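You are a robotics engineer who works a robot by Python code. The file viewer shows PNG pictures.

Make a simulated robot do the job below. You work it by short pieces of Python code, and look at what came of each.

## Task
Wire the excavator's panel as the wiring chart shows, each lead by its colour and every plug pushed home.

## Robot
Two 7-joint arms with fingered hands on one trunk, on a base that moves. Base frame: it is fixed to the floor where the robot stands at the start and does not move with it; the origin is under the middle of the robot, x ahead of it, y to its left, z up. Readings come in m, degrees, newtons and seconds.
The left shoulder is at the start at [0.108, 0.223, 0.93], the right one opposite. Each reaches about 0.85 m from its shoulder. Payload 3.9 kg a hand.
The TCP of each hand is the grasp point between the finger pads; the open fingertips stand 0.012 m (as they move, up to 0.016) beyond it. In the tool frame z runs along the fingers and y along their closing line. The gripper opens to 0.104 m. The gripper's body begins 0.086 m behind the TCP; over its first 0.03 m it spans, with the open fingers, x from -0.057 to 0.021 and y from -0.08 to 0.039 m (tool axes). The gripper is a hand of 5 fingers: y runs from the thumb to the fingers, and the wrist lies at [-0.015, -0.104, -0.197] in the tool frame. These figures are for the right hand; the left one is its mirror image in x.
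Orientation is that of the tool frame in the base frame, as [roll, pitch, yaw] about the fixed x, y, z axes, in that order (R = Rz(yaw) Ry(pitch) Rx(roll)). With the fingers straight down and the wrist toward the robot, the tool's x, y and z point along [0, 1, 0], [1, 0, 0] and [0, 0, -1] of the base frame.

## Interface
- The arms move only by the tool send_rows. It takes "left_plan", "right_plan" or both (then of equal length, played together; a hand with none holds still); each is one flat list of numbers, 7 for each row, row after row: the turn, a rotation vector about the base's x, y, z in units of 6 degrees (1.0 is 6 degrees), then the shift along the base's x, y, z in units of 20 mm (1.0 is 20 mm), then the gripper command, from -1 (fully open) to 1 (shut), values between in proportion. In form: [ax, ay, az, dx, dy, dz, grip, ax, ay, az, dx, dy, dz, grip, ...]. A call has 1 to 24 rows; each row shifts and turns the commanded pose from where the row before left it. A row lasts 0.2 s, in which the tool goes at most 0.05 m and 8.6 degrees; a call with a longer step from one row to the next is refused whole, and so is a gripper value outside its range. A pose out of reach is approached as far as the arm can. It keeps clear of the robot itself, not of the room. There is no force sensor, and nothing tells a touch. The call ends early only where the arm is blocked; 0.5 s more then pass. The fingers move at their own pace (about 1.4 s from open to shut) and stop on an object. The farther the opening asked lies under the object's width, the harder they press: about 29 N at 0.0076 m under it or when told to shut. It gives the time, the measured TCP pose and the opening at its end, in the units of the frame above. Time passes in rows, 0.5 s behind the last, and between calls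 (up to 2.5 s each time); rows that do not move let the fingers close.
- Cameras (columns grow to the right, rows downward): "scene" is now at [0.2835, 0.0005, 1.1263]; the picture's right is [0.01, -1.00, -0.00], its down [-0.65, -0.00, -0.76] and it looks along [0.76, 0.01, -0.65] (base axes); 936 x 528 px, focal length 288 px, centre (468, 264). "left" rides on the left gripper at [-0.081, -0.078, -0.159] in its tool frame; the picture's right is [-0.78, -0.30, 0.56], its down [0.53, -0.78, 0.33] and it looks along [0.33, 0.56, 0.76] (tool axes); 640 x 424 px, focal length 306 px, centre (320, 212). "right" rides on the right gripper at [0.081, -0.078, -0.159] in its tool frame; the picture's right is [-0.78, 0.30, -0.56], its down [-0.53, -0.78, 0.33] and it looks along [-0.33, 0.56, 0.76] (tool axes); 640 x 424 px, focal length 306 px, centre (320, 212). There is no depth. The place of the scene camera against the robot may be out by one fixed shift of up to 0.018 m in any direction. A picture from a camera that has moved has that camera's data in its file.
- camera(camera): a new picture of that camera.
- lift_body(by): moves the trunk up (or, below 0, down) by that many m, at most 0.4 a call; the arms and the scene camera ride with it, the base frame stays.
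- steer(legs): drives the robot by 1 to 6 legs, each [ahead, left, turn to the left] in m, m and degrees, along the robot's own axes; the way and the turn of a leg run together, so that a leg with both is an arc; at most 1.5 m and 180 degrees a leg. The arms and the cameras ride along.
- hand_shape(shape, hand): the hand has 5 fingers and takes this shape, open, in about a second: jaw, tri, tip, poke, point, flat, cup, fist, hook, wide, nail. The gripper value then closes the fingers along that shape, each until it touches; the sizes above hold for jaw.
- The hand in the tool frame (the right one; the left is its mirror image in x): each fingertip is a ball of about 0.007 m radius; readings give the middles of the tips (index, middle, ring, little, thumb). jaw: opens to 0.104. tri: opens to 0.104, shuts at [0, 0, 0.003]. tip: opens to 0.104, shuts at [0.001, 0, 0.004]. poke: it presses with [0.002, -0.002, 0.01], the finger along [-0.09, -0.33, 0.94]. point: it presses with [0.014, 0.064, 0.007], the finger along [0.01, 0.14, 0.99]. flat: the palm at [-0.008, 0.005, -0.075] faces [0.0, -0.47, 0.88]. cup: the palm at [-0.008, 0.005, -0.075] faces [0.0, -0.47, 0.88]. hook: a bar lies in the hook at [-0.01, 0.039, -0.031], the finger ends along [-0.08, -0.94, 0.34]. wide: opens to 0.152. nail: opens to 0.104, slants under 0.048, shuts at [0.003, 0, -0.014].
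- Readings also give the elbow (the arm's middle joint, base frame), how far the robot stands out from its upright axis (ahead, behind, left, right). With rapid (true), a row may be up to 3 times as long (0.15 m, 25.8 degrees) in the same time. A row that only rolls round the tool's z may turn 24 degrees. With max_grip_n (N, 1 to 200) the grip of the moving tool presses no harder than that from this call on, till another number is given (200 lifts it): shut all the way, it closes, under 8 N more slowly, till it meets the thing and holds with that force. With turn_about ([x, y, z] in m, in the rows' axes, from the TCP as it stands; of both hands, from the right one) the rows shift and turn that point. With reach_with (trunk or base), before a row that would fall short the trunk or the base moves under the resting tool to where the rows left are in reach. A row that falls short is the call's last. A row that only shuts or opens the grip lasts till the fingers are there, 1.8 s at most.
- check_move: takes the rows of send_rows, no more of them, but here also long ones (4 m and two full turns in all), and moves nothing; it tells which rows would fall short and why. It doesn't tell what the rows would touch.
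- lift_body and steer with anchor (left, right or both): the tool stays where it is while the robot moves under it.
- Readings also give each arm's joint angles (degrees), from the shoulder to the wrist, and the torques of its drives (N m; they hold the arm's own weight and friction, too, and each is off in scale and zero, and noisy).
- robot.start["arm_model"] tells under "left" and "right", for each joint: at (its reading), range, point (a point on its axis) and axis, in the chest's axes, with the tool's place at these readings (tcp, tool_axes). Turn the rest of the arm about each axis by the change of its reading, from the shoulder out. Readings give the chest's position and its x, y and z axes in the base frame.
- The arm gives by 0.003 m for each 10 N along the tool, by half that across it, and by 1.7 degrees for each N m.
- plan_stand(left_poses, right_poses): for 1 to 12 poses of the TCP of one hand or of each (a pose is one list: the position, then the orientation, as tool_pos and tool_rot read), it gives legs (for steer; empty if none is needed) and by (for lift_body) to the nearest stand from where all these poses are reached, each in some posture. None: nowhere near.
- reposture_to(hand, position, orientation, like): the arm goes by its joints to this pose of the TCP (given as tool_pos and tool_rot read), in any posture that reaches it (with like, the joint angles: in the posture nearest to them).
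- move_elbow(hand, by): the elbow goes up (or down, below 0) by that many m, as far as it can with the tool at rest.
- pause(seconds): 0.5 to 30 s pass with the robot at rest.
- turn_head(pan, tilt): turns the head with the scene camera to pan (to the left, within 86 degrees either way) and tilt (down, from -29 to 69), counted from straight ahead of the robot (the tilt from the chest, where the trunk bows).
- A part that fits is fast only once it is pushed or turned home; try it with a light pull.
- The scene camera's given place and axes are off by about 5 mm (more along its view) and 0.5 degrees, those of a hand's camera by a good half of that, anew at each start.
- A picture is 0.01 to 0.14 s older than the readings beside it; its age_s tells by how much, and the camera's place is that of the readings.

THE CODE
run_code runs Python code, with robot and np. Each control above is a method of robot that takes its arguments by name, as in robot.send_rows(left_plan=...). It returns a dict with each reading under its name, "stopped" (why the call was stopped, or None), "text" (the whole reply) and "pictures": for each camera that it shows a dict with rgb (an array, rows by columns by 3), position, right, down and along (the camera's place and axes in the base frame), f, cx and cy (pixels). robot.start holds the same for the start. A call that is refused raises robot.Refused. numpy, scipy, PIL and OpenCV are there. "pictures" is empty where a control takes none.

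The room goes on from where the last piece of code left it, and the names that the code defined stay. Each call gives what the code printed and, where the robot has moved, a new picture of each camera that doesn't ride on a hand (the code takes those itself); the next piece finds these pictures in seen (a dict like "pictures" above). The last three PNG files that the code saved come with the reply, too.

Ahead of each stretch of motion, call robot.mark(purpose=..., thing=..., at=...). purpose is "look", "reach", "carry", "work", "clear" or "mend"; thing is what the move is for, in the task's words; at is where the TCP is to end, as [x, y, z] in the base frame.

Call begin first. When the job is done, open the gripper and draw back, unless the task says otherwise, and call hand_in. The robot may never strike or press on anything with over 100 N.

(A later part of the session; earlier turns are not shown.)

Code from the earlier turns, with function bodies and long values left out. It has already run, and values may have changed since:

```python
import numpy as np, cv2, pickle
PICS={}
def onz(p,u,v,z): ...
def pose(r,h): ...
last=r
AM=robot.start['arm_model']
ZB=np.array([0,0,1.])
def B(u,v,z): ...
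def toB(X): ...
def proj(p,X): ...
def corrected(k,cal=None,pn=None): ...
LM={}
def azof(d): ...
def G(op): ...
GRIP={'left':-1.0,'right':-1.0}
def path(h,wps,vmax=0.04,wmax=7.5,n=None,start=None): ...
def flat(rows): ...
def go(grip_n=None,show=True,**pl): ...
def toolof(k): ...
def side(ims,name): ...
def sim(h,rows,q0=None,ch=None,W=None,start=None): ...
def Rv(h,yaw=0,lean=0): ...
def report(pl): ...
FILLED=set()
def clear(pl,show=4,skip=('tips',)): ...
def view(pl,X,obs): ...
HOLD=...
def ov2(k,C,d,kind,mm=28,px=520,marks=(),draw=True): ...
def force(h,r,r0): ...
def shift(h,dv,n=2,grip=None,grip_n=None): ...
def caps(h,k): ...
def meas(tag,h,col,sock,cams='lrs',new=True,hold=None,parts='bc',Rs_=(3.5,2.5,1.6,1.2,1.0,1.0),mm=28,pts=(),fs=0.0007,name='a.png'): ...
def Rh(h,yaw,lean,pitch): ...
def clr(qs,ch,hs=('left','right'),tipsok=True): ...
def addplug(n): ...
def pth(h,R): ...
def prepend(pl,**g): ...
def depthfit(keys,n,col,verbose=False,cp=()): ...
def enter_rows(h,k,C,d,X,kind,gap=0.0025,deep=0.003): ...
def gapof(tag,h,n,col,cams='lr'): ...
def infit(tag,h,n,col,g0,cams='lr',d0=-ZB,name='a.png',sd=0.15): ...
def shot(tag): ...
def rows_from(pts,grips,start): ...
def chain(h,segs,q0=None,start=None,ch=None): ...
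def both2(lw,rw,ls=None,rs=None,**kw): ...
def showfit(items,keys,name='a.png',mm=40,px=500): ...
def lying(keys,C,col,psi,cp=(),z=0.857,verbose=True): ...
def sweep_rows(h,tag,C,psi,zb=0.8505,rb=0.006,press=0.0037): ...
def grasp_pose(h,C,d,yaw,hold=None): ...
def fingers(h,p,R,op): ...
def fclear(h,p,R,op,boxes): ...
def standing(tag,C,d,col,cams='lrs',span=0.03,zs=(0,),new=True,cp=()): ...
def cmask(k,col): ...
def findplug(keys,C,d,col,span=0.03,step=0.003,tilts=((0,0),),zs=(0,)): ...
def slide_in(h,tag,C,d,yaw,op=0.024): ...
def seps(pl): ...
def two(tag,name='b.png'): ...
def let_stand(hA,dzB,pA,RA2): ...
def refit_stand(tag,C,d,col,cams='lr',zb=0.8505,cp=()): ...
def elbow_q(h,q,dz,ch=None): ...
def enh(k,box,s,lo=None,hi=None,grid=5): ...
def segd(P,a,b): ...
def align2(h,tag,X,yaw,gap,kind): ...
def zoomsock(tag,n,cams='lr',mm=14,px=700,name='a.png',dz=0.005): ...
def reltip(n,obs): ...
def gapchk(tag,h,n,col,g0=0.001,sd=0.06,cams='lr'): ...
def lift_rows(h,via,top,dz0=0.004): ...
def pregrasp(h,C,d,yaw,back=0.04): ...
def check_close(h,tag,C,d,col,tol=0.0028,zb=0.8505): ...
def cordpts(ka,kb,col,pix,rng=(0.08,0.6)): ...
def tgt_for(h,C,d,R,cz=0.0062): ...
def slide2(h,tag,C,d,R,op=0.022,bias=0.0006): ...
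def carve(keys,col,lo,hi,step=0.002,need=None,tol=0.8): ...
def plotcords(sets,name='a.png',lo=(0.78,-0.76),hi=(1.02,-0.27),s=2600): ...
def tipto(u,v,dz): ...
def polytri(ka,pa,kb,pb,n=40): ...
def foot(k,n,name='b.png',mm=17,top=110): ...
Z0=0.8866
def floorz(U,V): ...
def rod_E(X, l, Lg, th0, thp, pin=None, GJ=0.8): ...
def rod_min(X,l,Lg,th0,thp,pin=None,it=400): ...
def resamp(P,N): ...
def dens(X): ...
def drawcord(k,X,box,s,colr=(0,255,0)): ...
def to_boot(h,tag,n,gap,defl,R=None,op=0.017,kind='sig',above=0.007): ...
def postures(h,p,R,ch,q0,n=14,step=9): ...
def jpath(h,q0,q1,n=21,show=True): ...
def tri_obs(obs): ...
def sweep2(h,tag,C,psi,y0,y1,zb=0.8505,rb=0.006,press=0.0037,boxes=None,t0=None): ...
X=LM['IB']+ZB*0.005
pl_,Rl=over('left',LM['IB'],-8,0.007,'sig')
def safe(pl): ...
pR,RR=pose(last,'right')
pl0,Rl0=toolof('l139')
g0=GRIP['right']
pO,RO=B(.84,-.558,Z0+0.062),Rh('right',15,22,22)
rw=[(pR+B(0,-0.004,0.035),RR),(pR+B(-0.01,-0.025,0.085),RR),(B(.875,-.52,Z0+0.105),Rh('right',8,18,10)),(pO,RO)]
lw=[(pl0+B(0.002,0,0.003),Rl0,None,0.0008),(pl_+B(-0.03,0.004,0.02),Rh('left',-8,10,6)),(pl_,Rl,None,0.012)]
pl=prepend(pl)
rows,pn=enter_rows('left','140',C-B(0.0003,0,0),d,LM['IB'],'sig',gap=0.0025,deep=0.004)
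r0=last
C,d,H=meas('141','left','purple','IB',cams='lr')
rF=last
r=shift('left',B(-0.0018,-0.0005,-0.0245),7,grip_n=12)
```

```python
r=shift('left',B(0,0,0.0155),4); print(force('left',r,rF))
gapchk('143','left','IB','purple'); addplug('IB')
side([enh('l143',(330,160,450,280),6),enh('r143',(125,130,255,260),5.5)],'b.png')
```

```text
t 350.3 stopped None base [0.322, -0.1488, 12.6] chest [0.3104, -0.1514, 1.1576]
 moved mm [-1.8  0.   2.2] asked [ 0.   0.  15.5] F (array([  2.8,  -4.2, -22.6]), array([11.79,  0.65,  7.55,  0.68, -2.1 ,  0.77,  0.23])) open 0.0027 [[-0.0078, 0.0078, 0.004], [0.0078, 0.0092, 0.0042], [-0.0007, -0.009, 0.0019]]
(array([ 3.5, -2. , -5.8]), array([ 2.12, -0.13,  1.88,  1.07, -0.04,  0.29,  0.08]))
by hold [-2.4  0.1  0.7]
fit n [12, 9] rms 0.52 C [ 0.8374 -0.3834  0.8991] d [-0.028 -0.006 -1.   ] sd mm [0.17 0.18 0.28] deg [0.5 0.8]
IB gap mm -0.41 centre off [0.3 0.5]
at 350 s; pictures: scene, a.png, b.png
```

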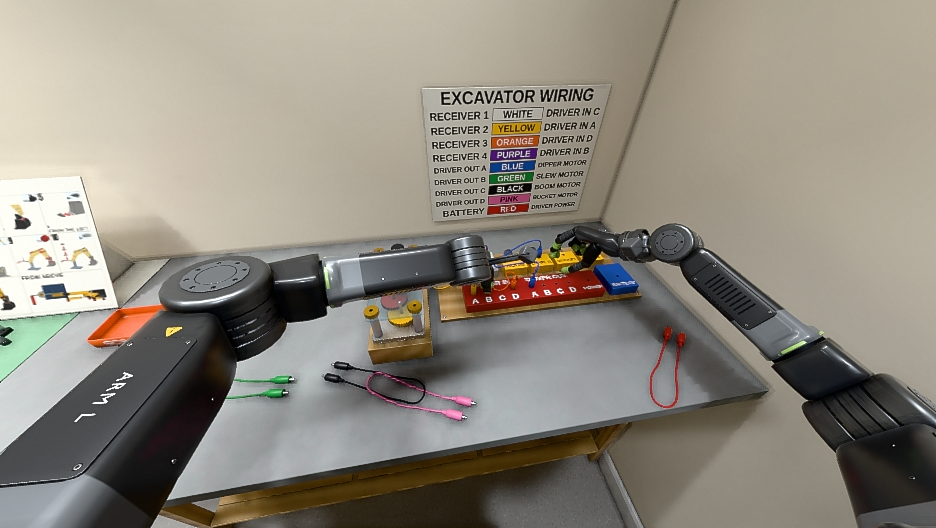

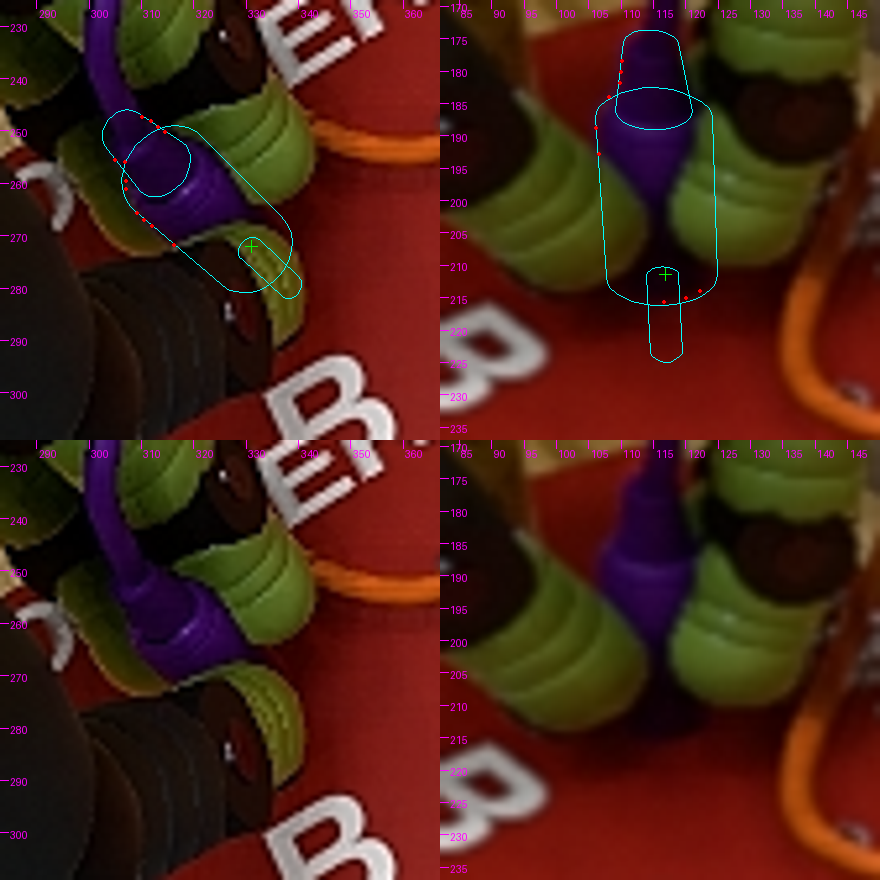

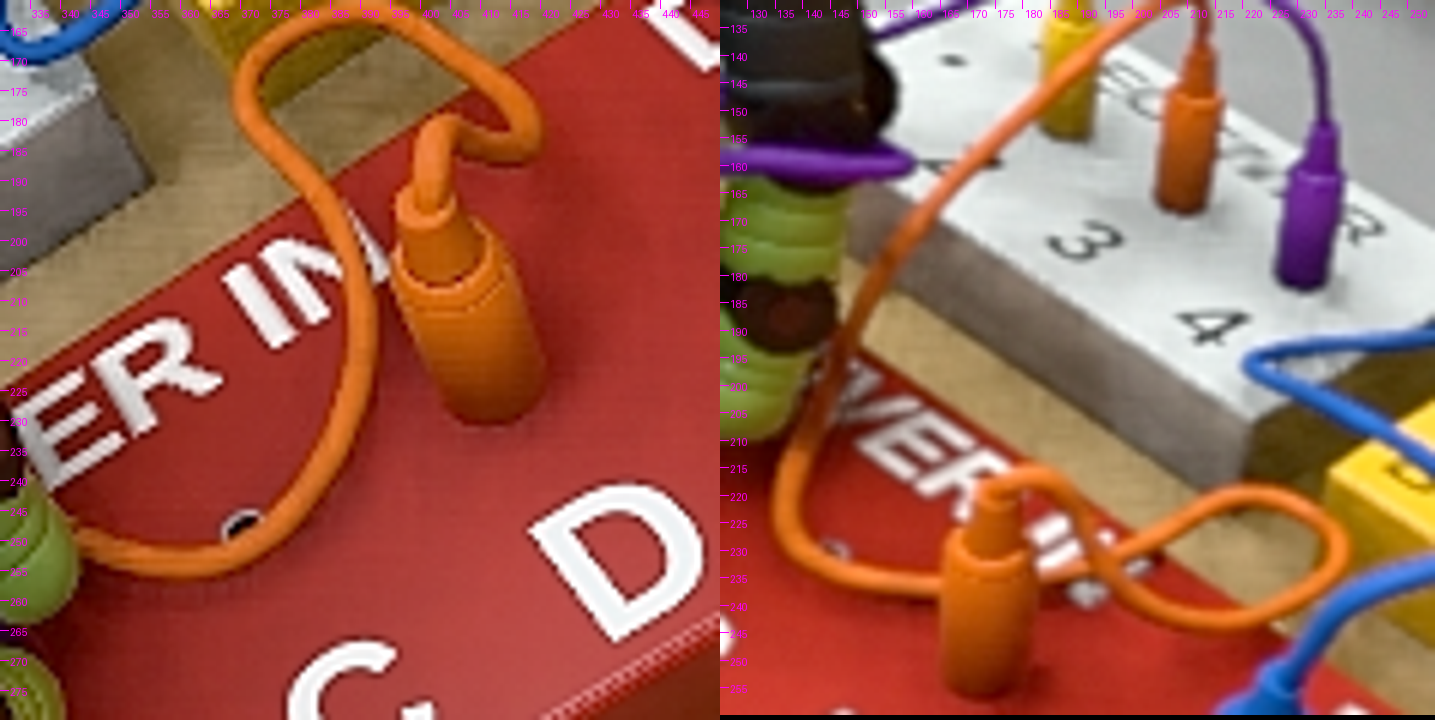

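```python
pl_=[(340,249),(350,252.5),(360,253.5),(370,252),(378,246),(385,236),(389.5,224),(390.5,210),(387,198),(381,189),(373,181),(371,173),(376,166),(387,163),(398,164),(408,172),(417,179),(418,184),(412,185),(405,182)]
pr_=[(147,193),(141,208),(137.5,217),(137,225),(140,231),(147,234.5),(157,236),(164,236.5),(186,234.5),(198,231),(210,223),(221,219.5),(232,222.5),(237.5,229),(233,237),(218,243),(203,240),(194,233),(188,222)]
polytri('r143',pr_,'l143',pl_)
polytri('r143',[(200,133),(185,147),(168,161),(157,175),(150,188)],'r136',[(272,242),(255,280),(232,320),(215,350),(208,385),(210,420)])
```

```text
(147, 193) [[0.8106, -0.4505, 0.0728], [0.8135, -0.447, 0.0693], [0.8213, -0.4375, 0.0598]]
(141, 208) [[0.8188, -0.435, 0.0468]]
(137.5, 217) [[0.8195, -0.4305, 0.0353], [0.8424, -0.4011, 0.0023]]
(137, 225) [[0.8239, -0.4242, 0.0206], [0.8369, -0.4073, 0.0008]]
(140, 231) [[0.8303, -0.4189, 0.0065], [0.8356, -0.4123, -0.0016]]
(147, 234.5) [[0.8331, -0.423, 0.0037], [0.8454, -0.4081, -0.0152]]
(157, 236) [[0.8363, -0.4301, 0.005], [0.8632, -0.3998, -0.0351]]
(164, 236.5) [[0.8394, -0.434, 0.0051]]
(186, 234.5) [[0.8533, -0.4429, 0.0045]]
(198, 231) [[0.8434, -0.4628, 0.0291], [0.8486, -0.4585, 0.0227], [0.8641, -0.4456, 0.0034]]
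(210, 223) [[0.8572, -0.4617, 0.0281], [0.8784, -0.4456, 0.004]]
(221, 219.5) [[0.8748, -0.4588, 0.0194], [0.8901, -0.4481, 0.003]]
(232, 222.5) [[0.8977, -0.4554, -0.0003]]
(237.5, 229) [[0.9001, -0.4612, -0.0063], [0.9114, -0.4545, -0.0182]]
(233, 237) [[0.8826, -0.469, 0.0005], [0.9124, -0.4507, -0.0332]]
(218, 243) [[0.8622, -0.4688, 0.0072], [0.8691, -0.464, -0.0013], [0.8892, -0.4501, -0.0261]]
(203, 240) [[0.8475, -0.4651, 0.0184], [0.8512, -0.4622, 0.0137], [0.8706, -0.4469, -0.0112]]
(194, 233) [[0.84, -0.4622, 0.0289], [0.8433, -0.4594, 0.0247], [0.8602, -0.445, 0.0032]]
(188, 222) [[0.8358, -0.4595, 0.0406], [0.8408, -0.4551, 0.0345], [0.8536, -0.4435, 0.0188]]
(200, 133) [[0.93, -0.3786, 0.0478]]
(185, 147) [[0.9123, -0.3782, 0.0368]]
(168, 161) [[0.8941, -0.3769, 0.0264]]
(157, 175) [[0.8795, -0.3799, 0.0179]]
(150, 188) [[0.8661, -0.3872, 0.0134]]
at 350 s; pictures: none, as the robot has not moved
```

```python
t,Rt=toolof('l143'); g0=GRIP['left']; GRIP['left']=G(0.028); Rp=Rh('left',0,0,-3)
st=B(.808,-.416,Z0+0.0135)
w=[(t+B(0,0.004,0.03),Rt),(t+B(-0.008,0.008,0.075),Rt),(B(.79,-.392,Z0+0.085),Rh('left',-4,5,2),G(0.015)),(B(.792,-.414,Z0+0.04),Rp,G(0.001)),(st,Rp,None,0.014)]
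rows=path('left',w,vmax=0.022,start=(t+ZB*0.002,Rt)); pl={'left':rows}; report(pl); clear(pl,6)
pl=prepend(pl,left=G(0.028))
if safe(pl):
    robot.mark(purpose='reach',thing='orange slack lying over DRIVER IN C',at=st.tolist())
    r=go(**pl); shot('144'); two('144'); print(toB(toolof('l144')[0])-[0,0,Z0],np.array(r['left_fingertips'])[[0,1,4]].tolist())
else: GRIP['left']=g0
```

```text
left 11 q [ 90.  -9. -96.  62.  56. -76.  82.] elbow end [ 0.62 -0.11  1.14] minV -0.113 minZ 1.128 wrist [ 0.71 -0.4   1.1 ] err 0.0 margin 14.0
[(-0.018, 'l:pIB', 0, 'tips'), (0.003, 'l:pIA', 1, 'tips'), (0.004, 'l:pID', 9, 'fing'), (0.031, 'arms', 8, ('cam', 'cam')), (0.05, 'l:pOA', 9, 'fing'), (0.054, 'l:panel', 10, 'mcp')]
safe
t 353.8 stopped None base [0.322, -0.1488, 12.6] chest [0.3097, -0.1535, 1.1585]
  left [0.8955, -0.1564, 0.8995] [-177.4, 0.4, 107.4] open 0.0 q [88.1, -7.7, -93.4, 63.5, 52.9, -78.0, 81.7] elbow [0.6222, 0.0818, 1.129]
[ 0.8079 -0.4158  0.0136] [[-0.0078, 0.0036, 0.004], [0.0078, 0.0008, 0.0045], [-0.0002, -0.0053, 0.0028]]
at 354 s; pictures: scene, b.png
```

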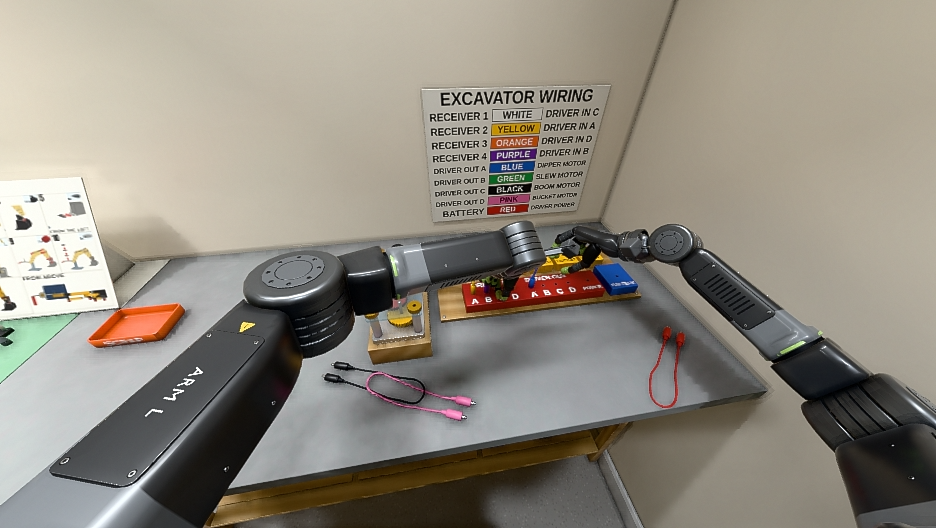

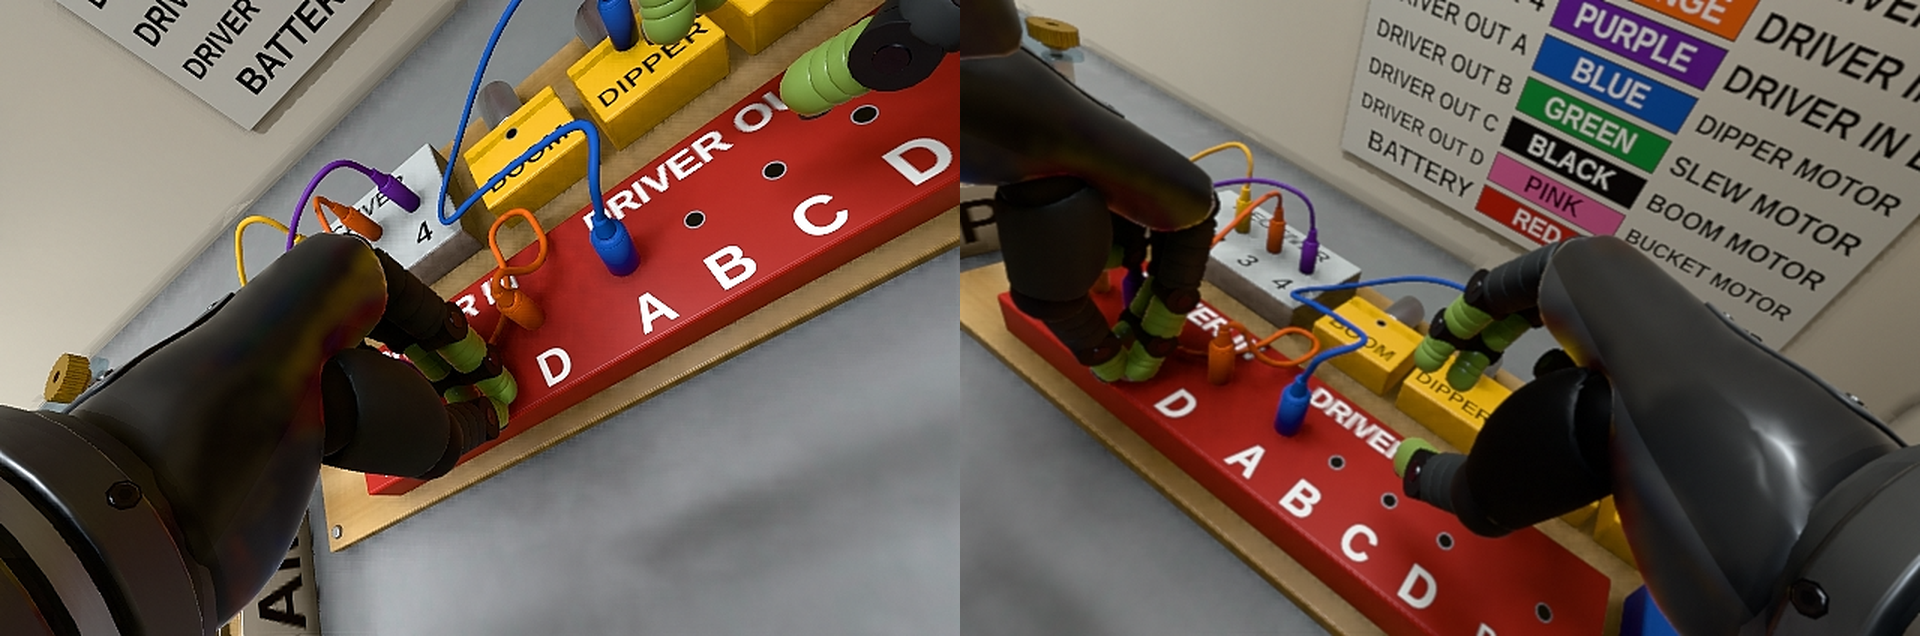

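```python
t,Rt=toolof('l144'); e1=B(.868,-.416,Z0+0.0116)
rows=path('left',[(B(.816,-.416,Z0+0.0116),Rt,None,0.008),(e1,Rt,None,0.012),(B(.85,-.416,Z0+0.016),Rt,None,0.014),(B(.795,-.416,Z0+0.03),Rh('left',0,3,5),None,0.02)],start=(t,Rt)); pl={'left':rows}; report(pl); clear(pl,6)
if safe(pl):
    robot.mark(purpose='work',thing='push the orange slack off DRIVER IN C',at=e1.tolist())
    r=go(**pl); shot('145'); two('145')
```

```text
left 11 q [ 90.  -5. -95.  75.  46. -80.  92.] elbow end [ 0.62 -0.09  1.14] minV -0.144 minZ 1.126 wrist [ 0.67 -0.39  1.1 ] err 0.0 margin 9.0
[(-0.004, 'l:pIB', 2, 'little'), (0.004, 'l:pID', 0, 'fing'), (0.005, 'l:pIA', 2, 'little'), (0.018, 'l:pR4', 5, 'fing'), (0.029, 'l:pR3', 5, 'fing'), (0.035, 'arms', 9, ('cam', 'cam'))]
safe
t 356.6 stopped None base [0.322, -0.1488, 12.6] chest [0.3095, -0.154, 1.1567]
  left [0.8832, -0.1598, 0.9165] [175.4, 2.9, 107.2] open 0.0 q [86.9, -4.5, -91.6, 74.8, 42.7, -81.9, 89.5] elbow [0.6249, 0.1006, 1.1209]
at 358 s; pictures: scene, b.png
```

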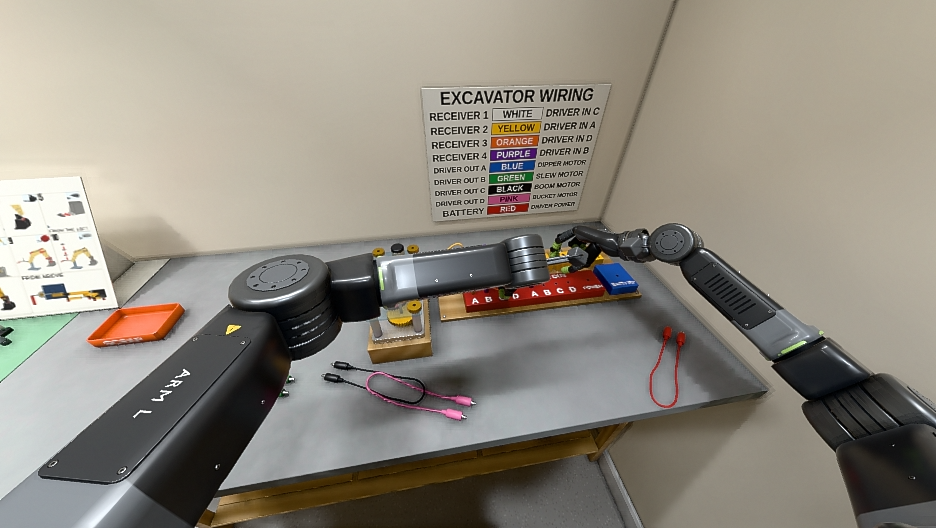

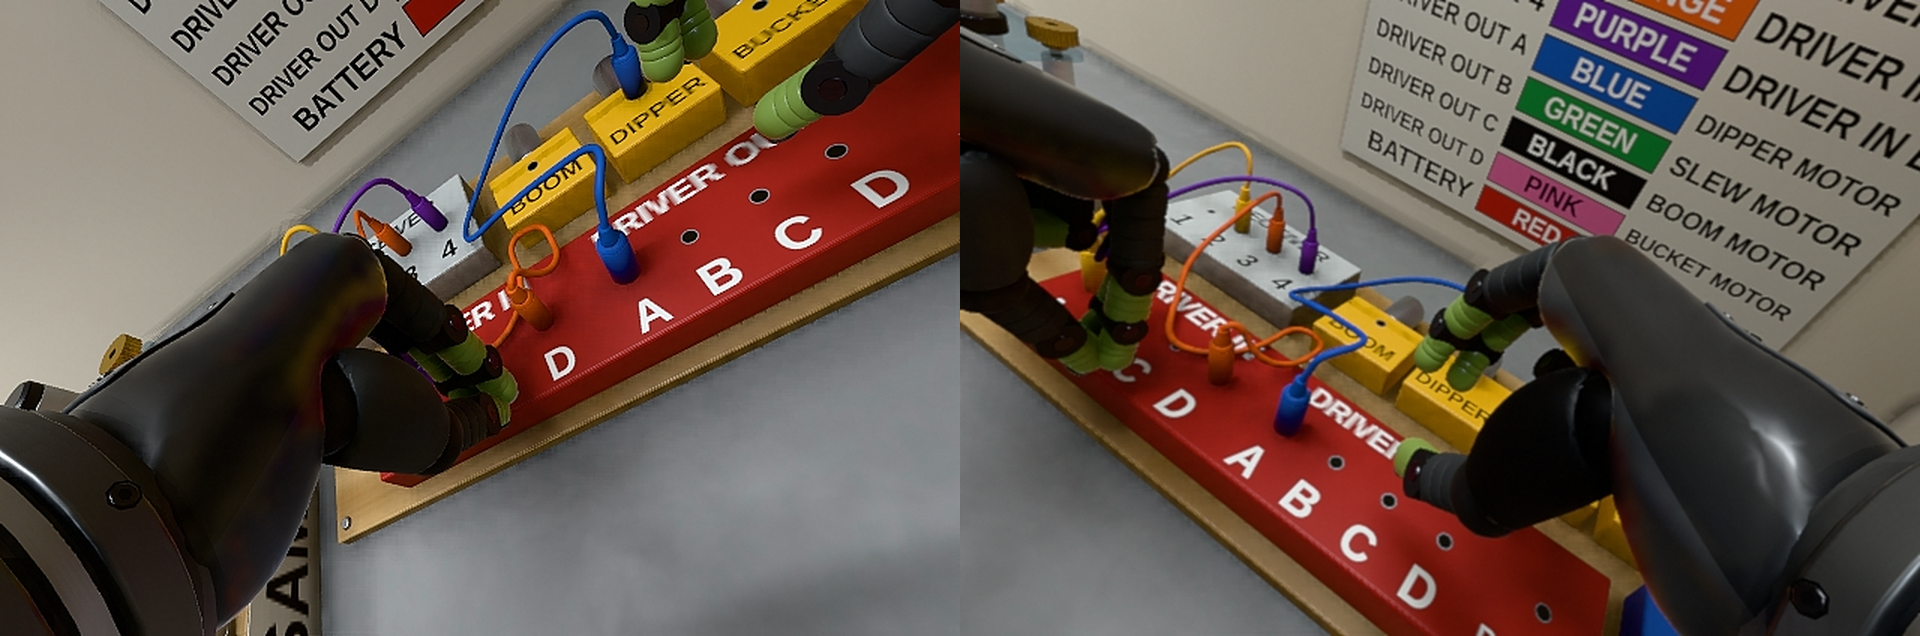

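```python
t,Rt=toolof('l145'); e1=B(.891,-.42,Z0+0.0085)
rows=path('left',[(B(.812,-.416,Z0+0.0125),Rp,None,0.014),(B(.825,-.416,Z0+0.0114),Rp,None,0.012),(B(.878,-.419,Z0+0.0114),Rp,None,0.013),(e1,Rp,None,0.008)],start=(t,Rt)); pl={'left':rows}; report(pl); clear(pl,6)
if safe(pl):
    robot.mark(purpose='work',thing='push the orange slack off DRIVER IN C into the trough',at=e1.tolist())
    r0=last; r=go(**pl); print(force('left',r,r0)); shot('146'); two('146'); print(toB(toolof('l146')[0])-[0,0,Z0])
    side([enh('l146',(260,170,420,320),4.6),enh('r146',(115,120,265,260),5)],'a.png')
```

```text
left 10 q [ 86. -22. -87.  24.  54. -66.  58.] elbow end [ 0.59 -0.18  1.12] minV -0.184 minZ 1.116 wrist [ 0.79 -0.41  1.1 ] err 0.0 margin 1.0
[(-0.005, 'l:pIB', 3, 'little'), (-0.004, 'l:pR4', 9, 'fing'), (0.003, 'l:pID', 1, 'fing'), (0.005, 'l:pIA', 3, 'little'), (0.017, 'l:pR3', 9, 'fing'), (0.03, 'l:pR2', 9, 'little')]
safe
t 362.8 stopped None base [0.322, -0.1488, 12.6] chest [0.3096, -0.1543, 1.1569]
  left [0.9763, -0.1341, 0.8935] [-177.1, 0.2, 107.2] open 0.0 q [85.6, -21.6, -85.4, 24.2, 52.3, -66.1, 57.6] elbow [0.6135, 0.0022, 1.1183]
(array([-1.3,  0.4, -1.4]), array([ 1.73, -0.21, -3.47,  0.66,  0.14,  0.46, -0.02]))
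[ 0.8914 -0.4204  0.0077]
at 364 s; pictures: scene, b.png, a.png
```

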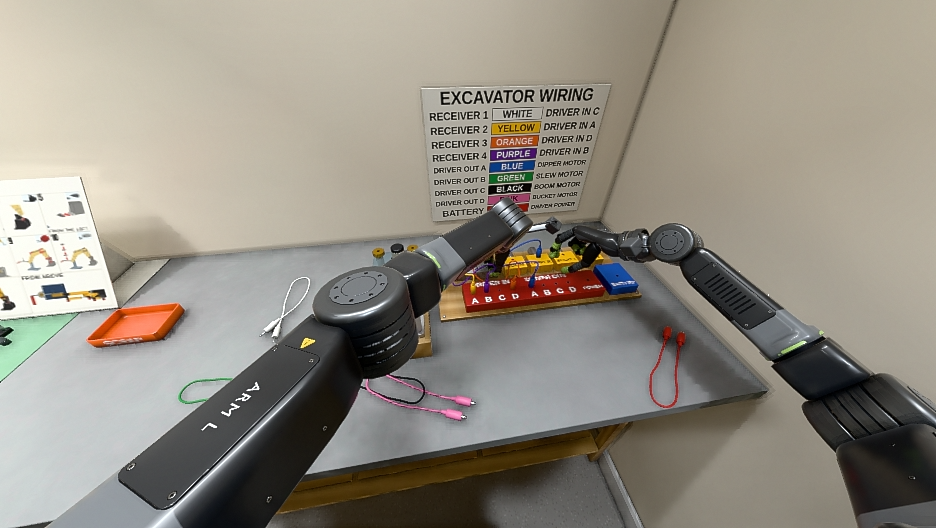

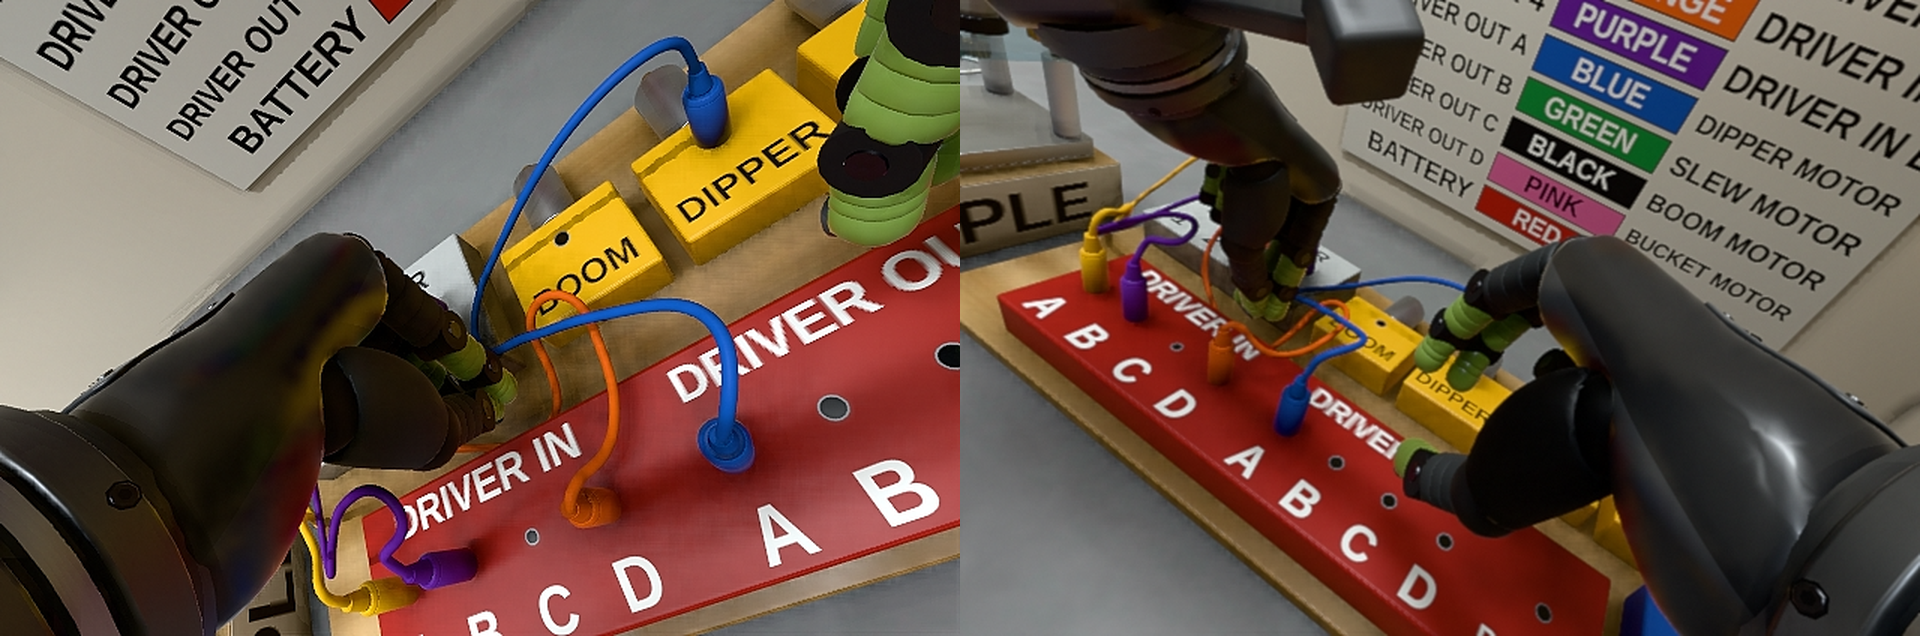

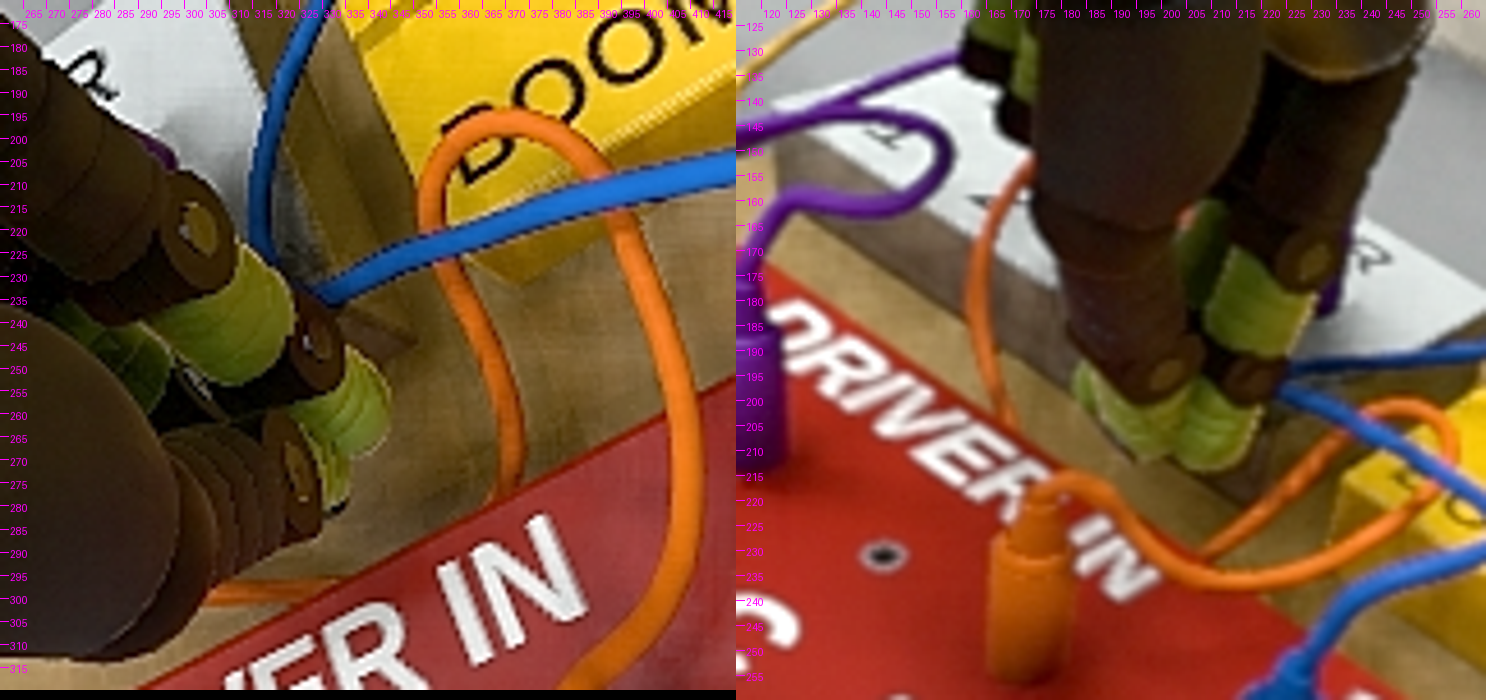

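```python
Xw=B(.81,.08,.857)
ks=[k for k in PICS if k[0] in 'lr' and all(20<x<y-20 for x,y in zip(proj(corrected(k),Xw),(640,424))) and (Xw-corrected(k)['position'])@corrected(k)['along']>0.05]
print([(k,round(float(np.linalg.norm(Xw-corrected(k)['position'])),2)) for k in ks])
side([enh('s133',(245,265,325,355),9),enh('s133',(165,350,485,430),3.5)],'a.png')
```

```text
[('l0', 0.55), ('l2', 0.55), ('l3', 0.55), ('l4', 0.55), ('l5', 0.36), ('l6', 0.34), ('l7', 0.34), ('l8', 0.36), ('l9', 0.65), ('r9', 0.7), ('l10', 0.35), ('l11', 0.34), ('l12', 0.34), ('l13', 0.34), ('l14', 0.37), ('l15', 0.51), ('l16', 0.34), ('l17', 0.32), ('l18', 0.32), ('l19', 0.35), ('l20', 0.35), ('l21', 0.35), ('l22', 0.33), ('l23', 0.36), ('l24', 0.34), ('l25', 0.34), ('l26', 0.36), ('l27', 0.5), ('r27', 0.7), ('r28', 0.7), ('l29', 0.55), ('l32', 0.55), ('l33', 0.55), ('l34', 0.55), ('l35', 0.55), ('l36', 0.57), ('l39', 0.69), ('l40', 0.71), ('l41', 0.71), ('l42', 0.71), ('l43', 0.71), ('l59', 0.56), ('l62', 0.56), ('l62b', 0.56), ('l66', 0.64), ('l67', 0.67), ('l69', 0.67), ('l95', 0.57), ('l96', 0.57), ('l102', 0.56), ('l103', 0.56), ('l105', 0.56), ('l106', 0.56), ('l107', 0.56), ('l108', 0.56), ('l132', 0.64), ('l133', 0.68), ('l134', 0.68), ('l135', 0.67)]
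at 364 s; pictures: a.png
```

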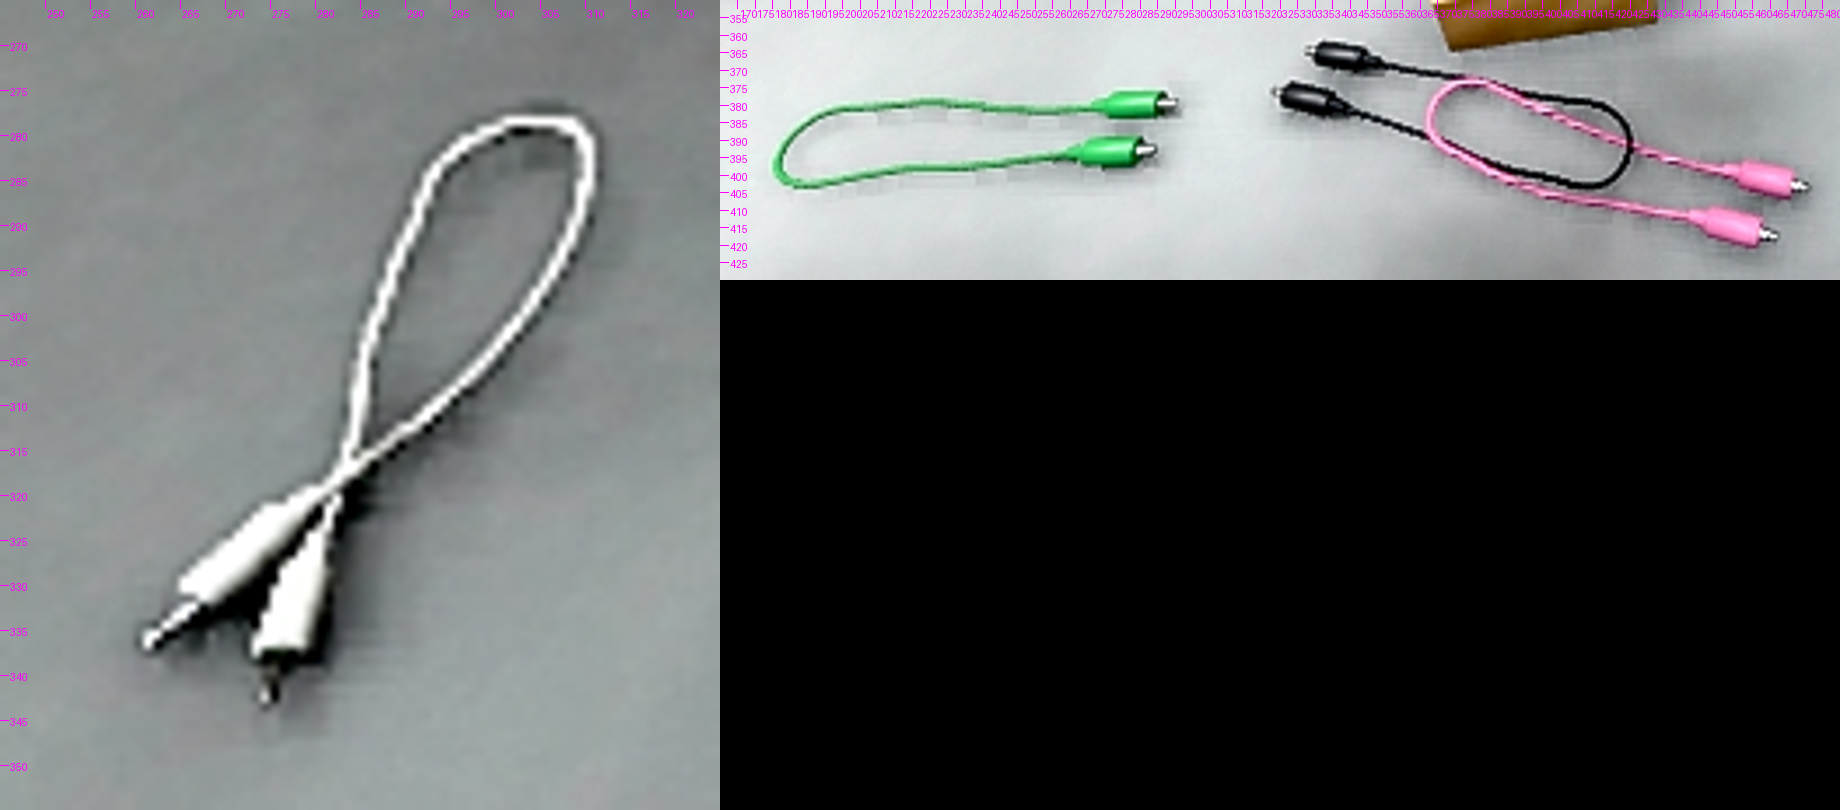

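```python
c=corrected('s133')
for nm,uv,z in [('wL',(271.5,326),.857),('wL tip',(261,336),.855),('wR',(277.5,332),.857),('wR tip',(274.7,342),.855),('cross',(283.5,317),.854),('loop',(307,278.5),.852)]: print(nm,toB(onz(c,*uv,z)).round(4))
side([enh(k,tuple(int(x) for x in np.r_[proj(corrected(k),Xw)-35,proj(corrected(k),Xw)+35]),4.3) for k in ('l29','l36','l59','l96','l102','l132')],'a.png')
LY={}
for n,col,psi in [('g1','green',-97),('g2','green',-97),('k1','black',65),('k2','black',65),('p1','pink',-109),('p2','pink',-109)]:
    ks=['s133','s132','s115']+(['l132','l133'] if n[0] in 'kp' else [])
    try:
        LY[n]=lying(ks,LM[n],col,psi,z=0.8574,verbose=False); print(n,toB(LY[n][0]).round(4),round(azof(LY[n][1]),1))
    except Exception as ex: print(n,ex)
enh('l132',(190,350,430,424),7).save('b.png')
```

```text
wL [0.847  0.1052 0.857 ]
wL tip [0.8236 0.1197 0.855 ]
wR [0.827  0.0867 0.857 ]
wR tip [0.8018 0.0855 0.855 ]
cross [0.8729 0.0889 0.854 ]
loop [1.0065 0.0693 0.852 ]
g1 [0.7049 0.0383 0.8576] -98.6
g2 [0.6794 0.0424 0.8576] -100.0
k1 [ 0.716  -0.0657  0.8573] 69.5
k2 [ 0.6925 -0.0521  0.8571] 66.4
p1 [ 0.6052 -0.2886  0.8575] -111.6
p2 [ 0.5855 -0.2689  0.8572] -110.3
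at 364 s; pictures: a.png, b.png
```

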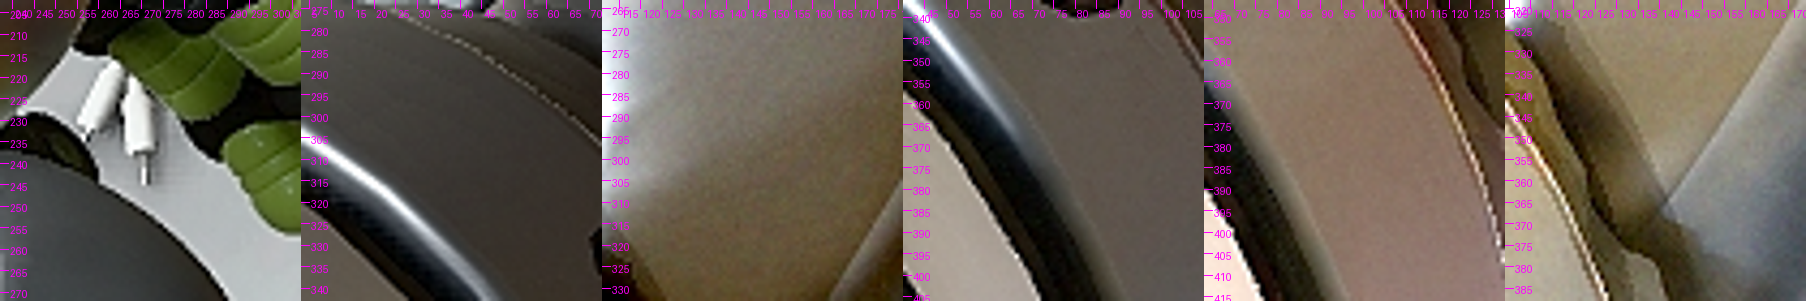

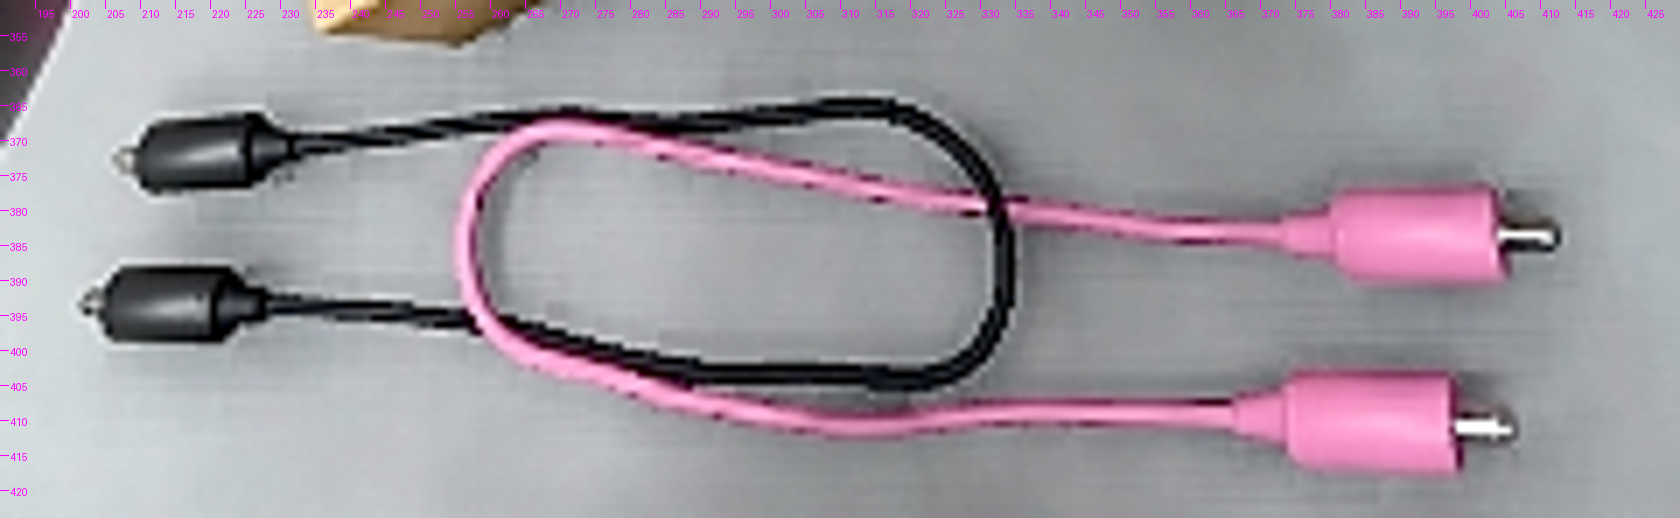

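```python
WL=lying(['s133','s132','l29'],B(.847,.105,.857),'white',148); WR=lying(['s133','s132','l29'],B(.827,.087,.857),'white',183)
for W_ in (WL,WR): print(toB(W_[0]).round(4),azof(W_[1]))
side([ov2(k,*W_,'sig',mm=50,px=400) for k in ('s133','l29') for W_ in (WL,WR)],'a.png')
t,Rt=toolof('l146'); pR,RR=pose(last,'right')
Rw=Rv('left',58,0); hov=B(.822,.118,.892)
lw=[(t+B(-0.008,0,0.04),Rt,None,0.016),(B(.845,-.405,1.0),Rh('left',0,5,3)),(B(.775,-.29,1.06),Rv('left',10,5),G(0.012)),(B(.78,-.08,1.06),Rv('left',32,0)),(B(.81,.09,.98),Rw,G(0.022)),(hov,Rw,None,0.025)]
rw=[(B(.79,-.565,.965),Rh('right',5,18,15)),(B(.70,-.545,.92),Rh('right',-22,14,4),G(0.026))]
pl=both2(lw,rw,ls=(t,Rt),vmax=0.04); safe(pl)
print(np.array([x[0] for x in sim('left',pl['left'])])[::2].round())
```

```text
fit n [26, 25, 28] rms 0.58 C [0.8489 0.1042 0.857 ] d [-0.92   0.393 -0.013] sd mm [0.5  0.47 0.49] deg [1.6 0.7]
fit n [41, 45, 44] rms 1.35 C [0.8269 0.0869 0.8568] d [-0.948 -0.184  0.258] sd mm [0.46 0.45 0.49] deg [1.4 1.2]
[0.8489 0.1042 0.857 ] 156.86402401276766
[0.8269 0.0869 0.8568] -169.01146558849345
left 23 q [ 80.  57. -84.  95.  46. -93. 101.] elbow end [0.52 0.23 1.12] minV -0.184 minZ 1.115 wrist [0.75 0.04 1.09] err 0.0 margin 1.0
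right 23 q [ 44.  66. -45. 127.  40. -74.  75.] elbow end [ 0.35 -0.77  1.05] minV -0.77 minZ 1.03 wrist [ 0.57 -0.56  1.1 ] err 0.0 margin 17.0
[(-0.003, 'l:pR4', 0, 'fing'), (0.007, 'r:wallR', 15, 'elbow'), (0.014, 'l:pID', 0, 'thumb'), (0.019, 'l:pR3', 0, 'fing'), (0.021, 'l:pIB', 0, 'thumb')]
elbow near wall
every row is in reach
left fingertips at the last pose, as now bent (base frame): [[0.758, 0.36, 0.888], [0.739, 0.361, 0.889], [0.722, 0.359, 0.952], [0.711, 0.36, 0.958], [0.748, 0.356, 0.889]]
right fingertips at the last pose, as now bent (base frame): [[0.853, -0.303, 0.92], [0.852, -0.321, 0.9
[[  86.  -22.  -85.   25.   52.  -67.   58.]
 [  89.  -18.  -84.   33.   53.  -72.   60.]
 [  93.   -4.  -83.   66.   50.  -81.   77.]
 [  97.    5.  -80.   84.   54.  -94.   86.]
 [  97.   16.  -77.   97.   58. -102.   92.]
 [  97.   26.  -76.  105.   60. -108.   95.]
 [  97.   36.  -76.  108.   60. -111.   95.]
 [  96.   45.  -77.  108.   59. -111.   94.]
 [  93.   54.  -79.  105.   55. -108.   95.]
 [  88.   56.  -81.  100.   52. -104.  100.]
 [  84.   58.  -83.   98.   49.  -98.  100.]
 [  80.   57.  -84.   95.   46.  -93.  101.]]
at 366 s; pictures: scene, a.png
```

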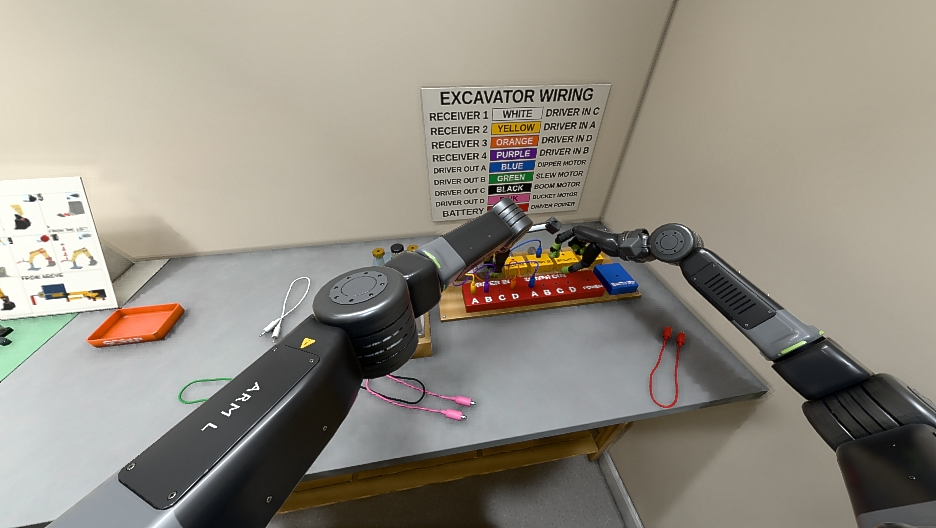

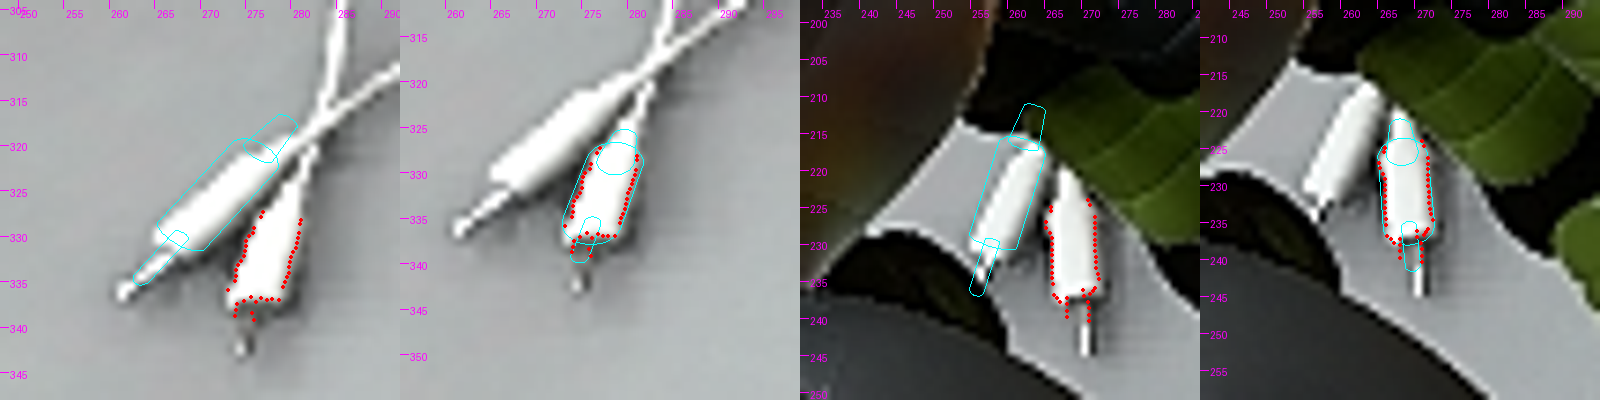

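```python
hov=B(.818,.121,.892); lw[-1]=(hov,Rw,None,0.025)
pl={'left':path('left',lw,start=(t,Rt),vmax=0.04)}; clear(pl,7)
if safe(pl):
    robot.mark(purpose='reach',thing='white lead plug',at=hov.tolist())
    r=go(**pl); shot('147'); two('147'); enh('l147',(270,160,430,340),5).save('a.png')
```

```text
[(-0.003, 'l:pR4', 0, 'fing'), (0.014, 'l:pID', 0, 'thumb'), (0.019, 'l:pR3', 0, 'fing'), (0.021, 'l:pIB', 0, 'thumb'), (0.032, 'l:pR2', 0, 'little'), (0.042, 'l:pIA', 0, 'little'), (0.044, 'arms', 0, ('cam', 'mcp'))]
safe
t 373.7 stopped None base [0.322, -0.1488, 12.6] chest [0.3085, -0.1507, 1.1601]
  left [0.7436, 0.3609, 0.8918] [179.8, -0.1, 165.6] open 0.022 q [91.3, 57.5, -100.0, 96.3, 51.6, -88.3, 106.2] elbow [0.4259, 0.376, 1.1467]
at 374 s; pictures: scene, b.png, a.png
```

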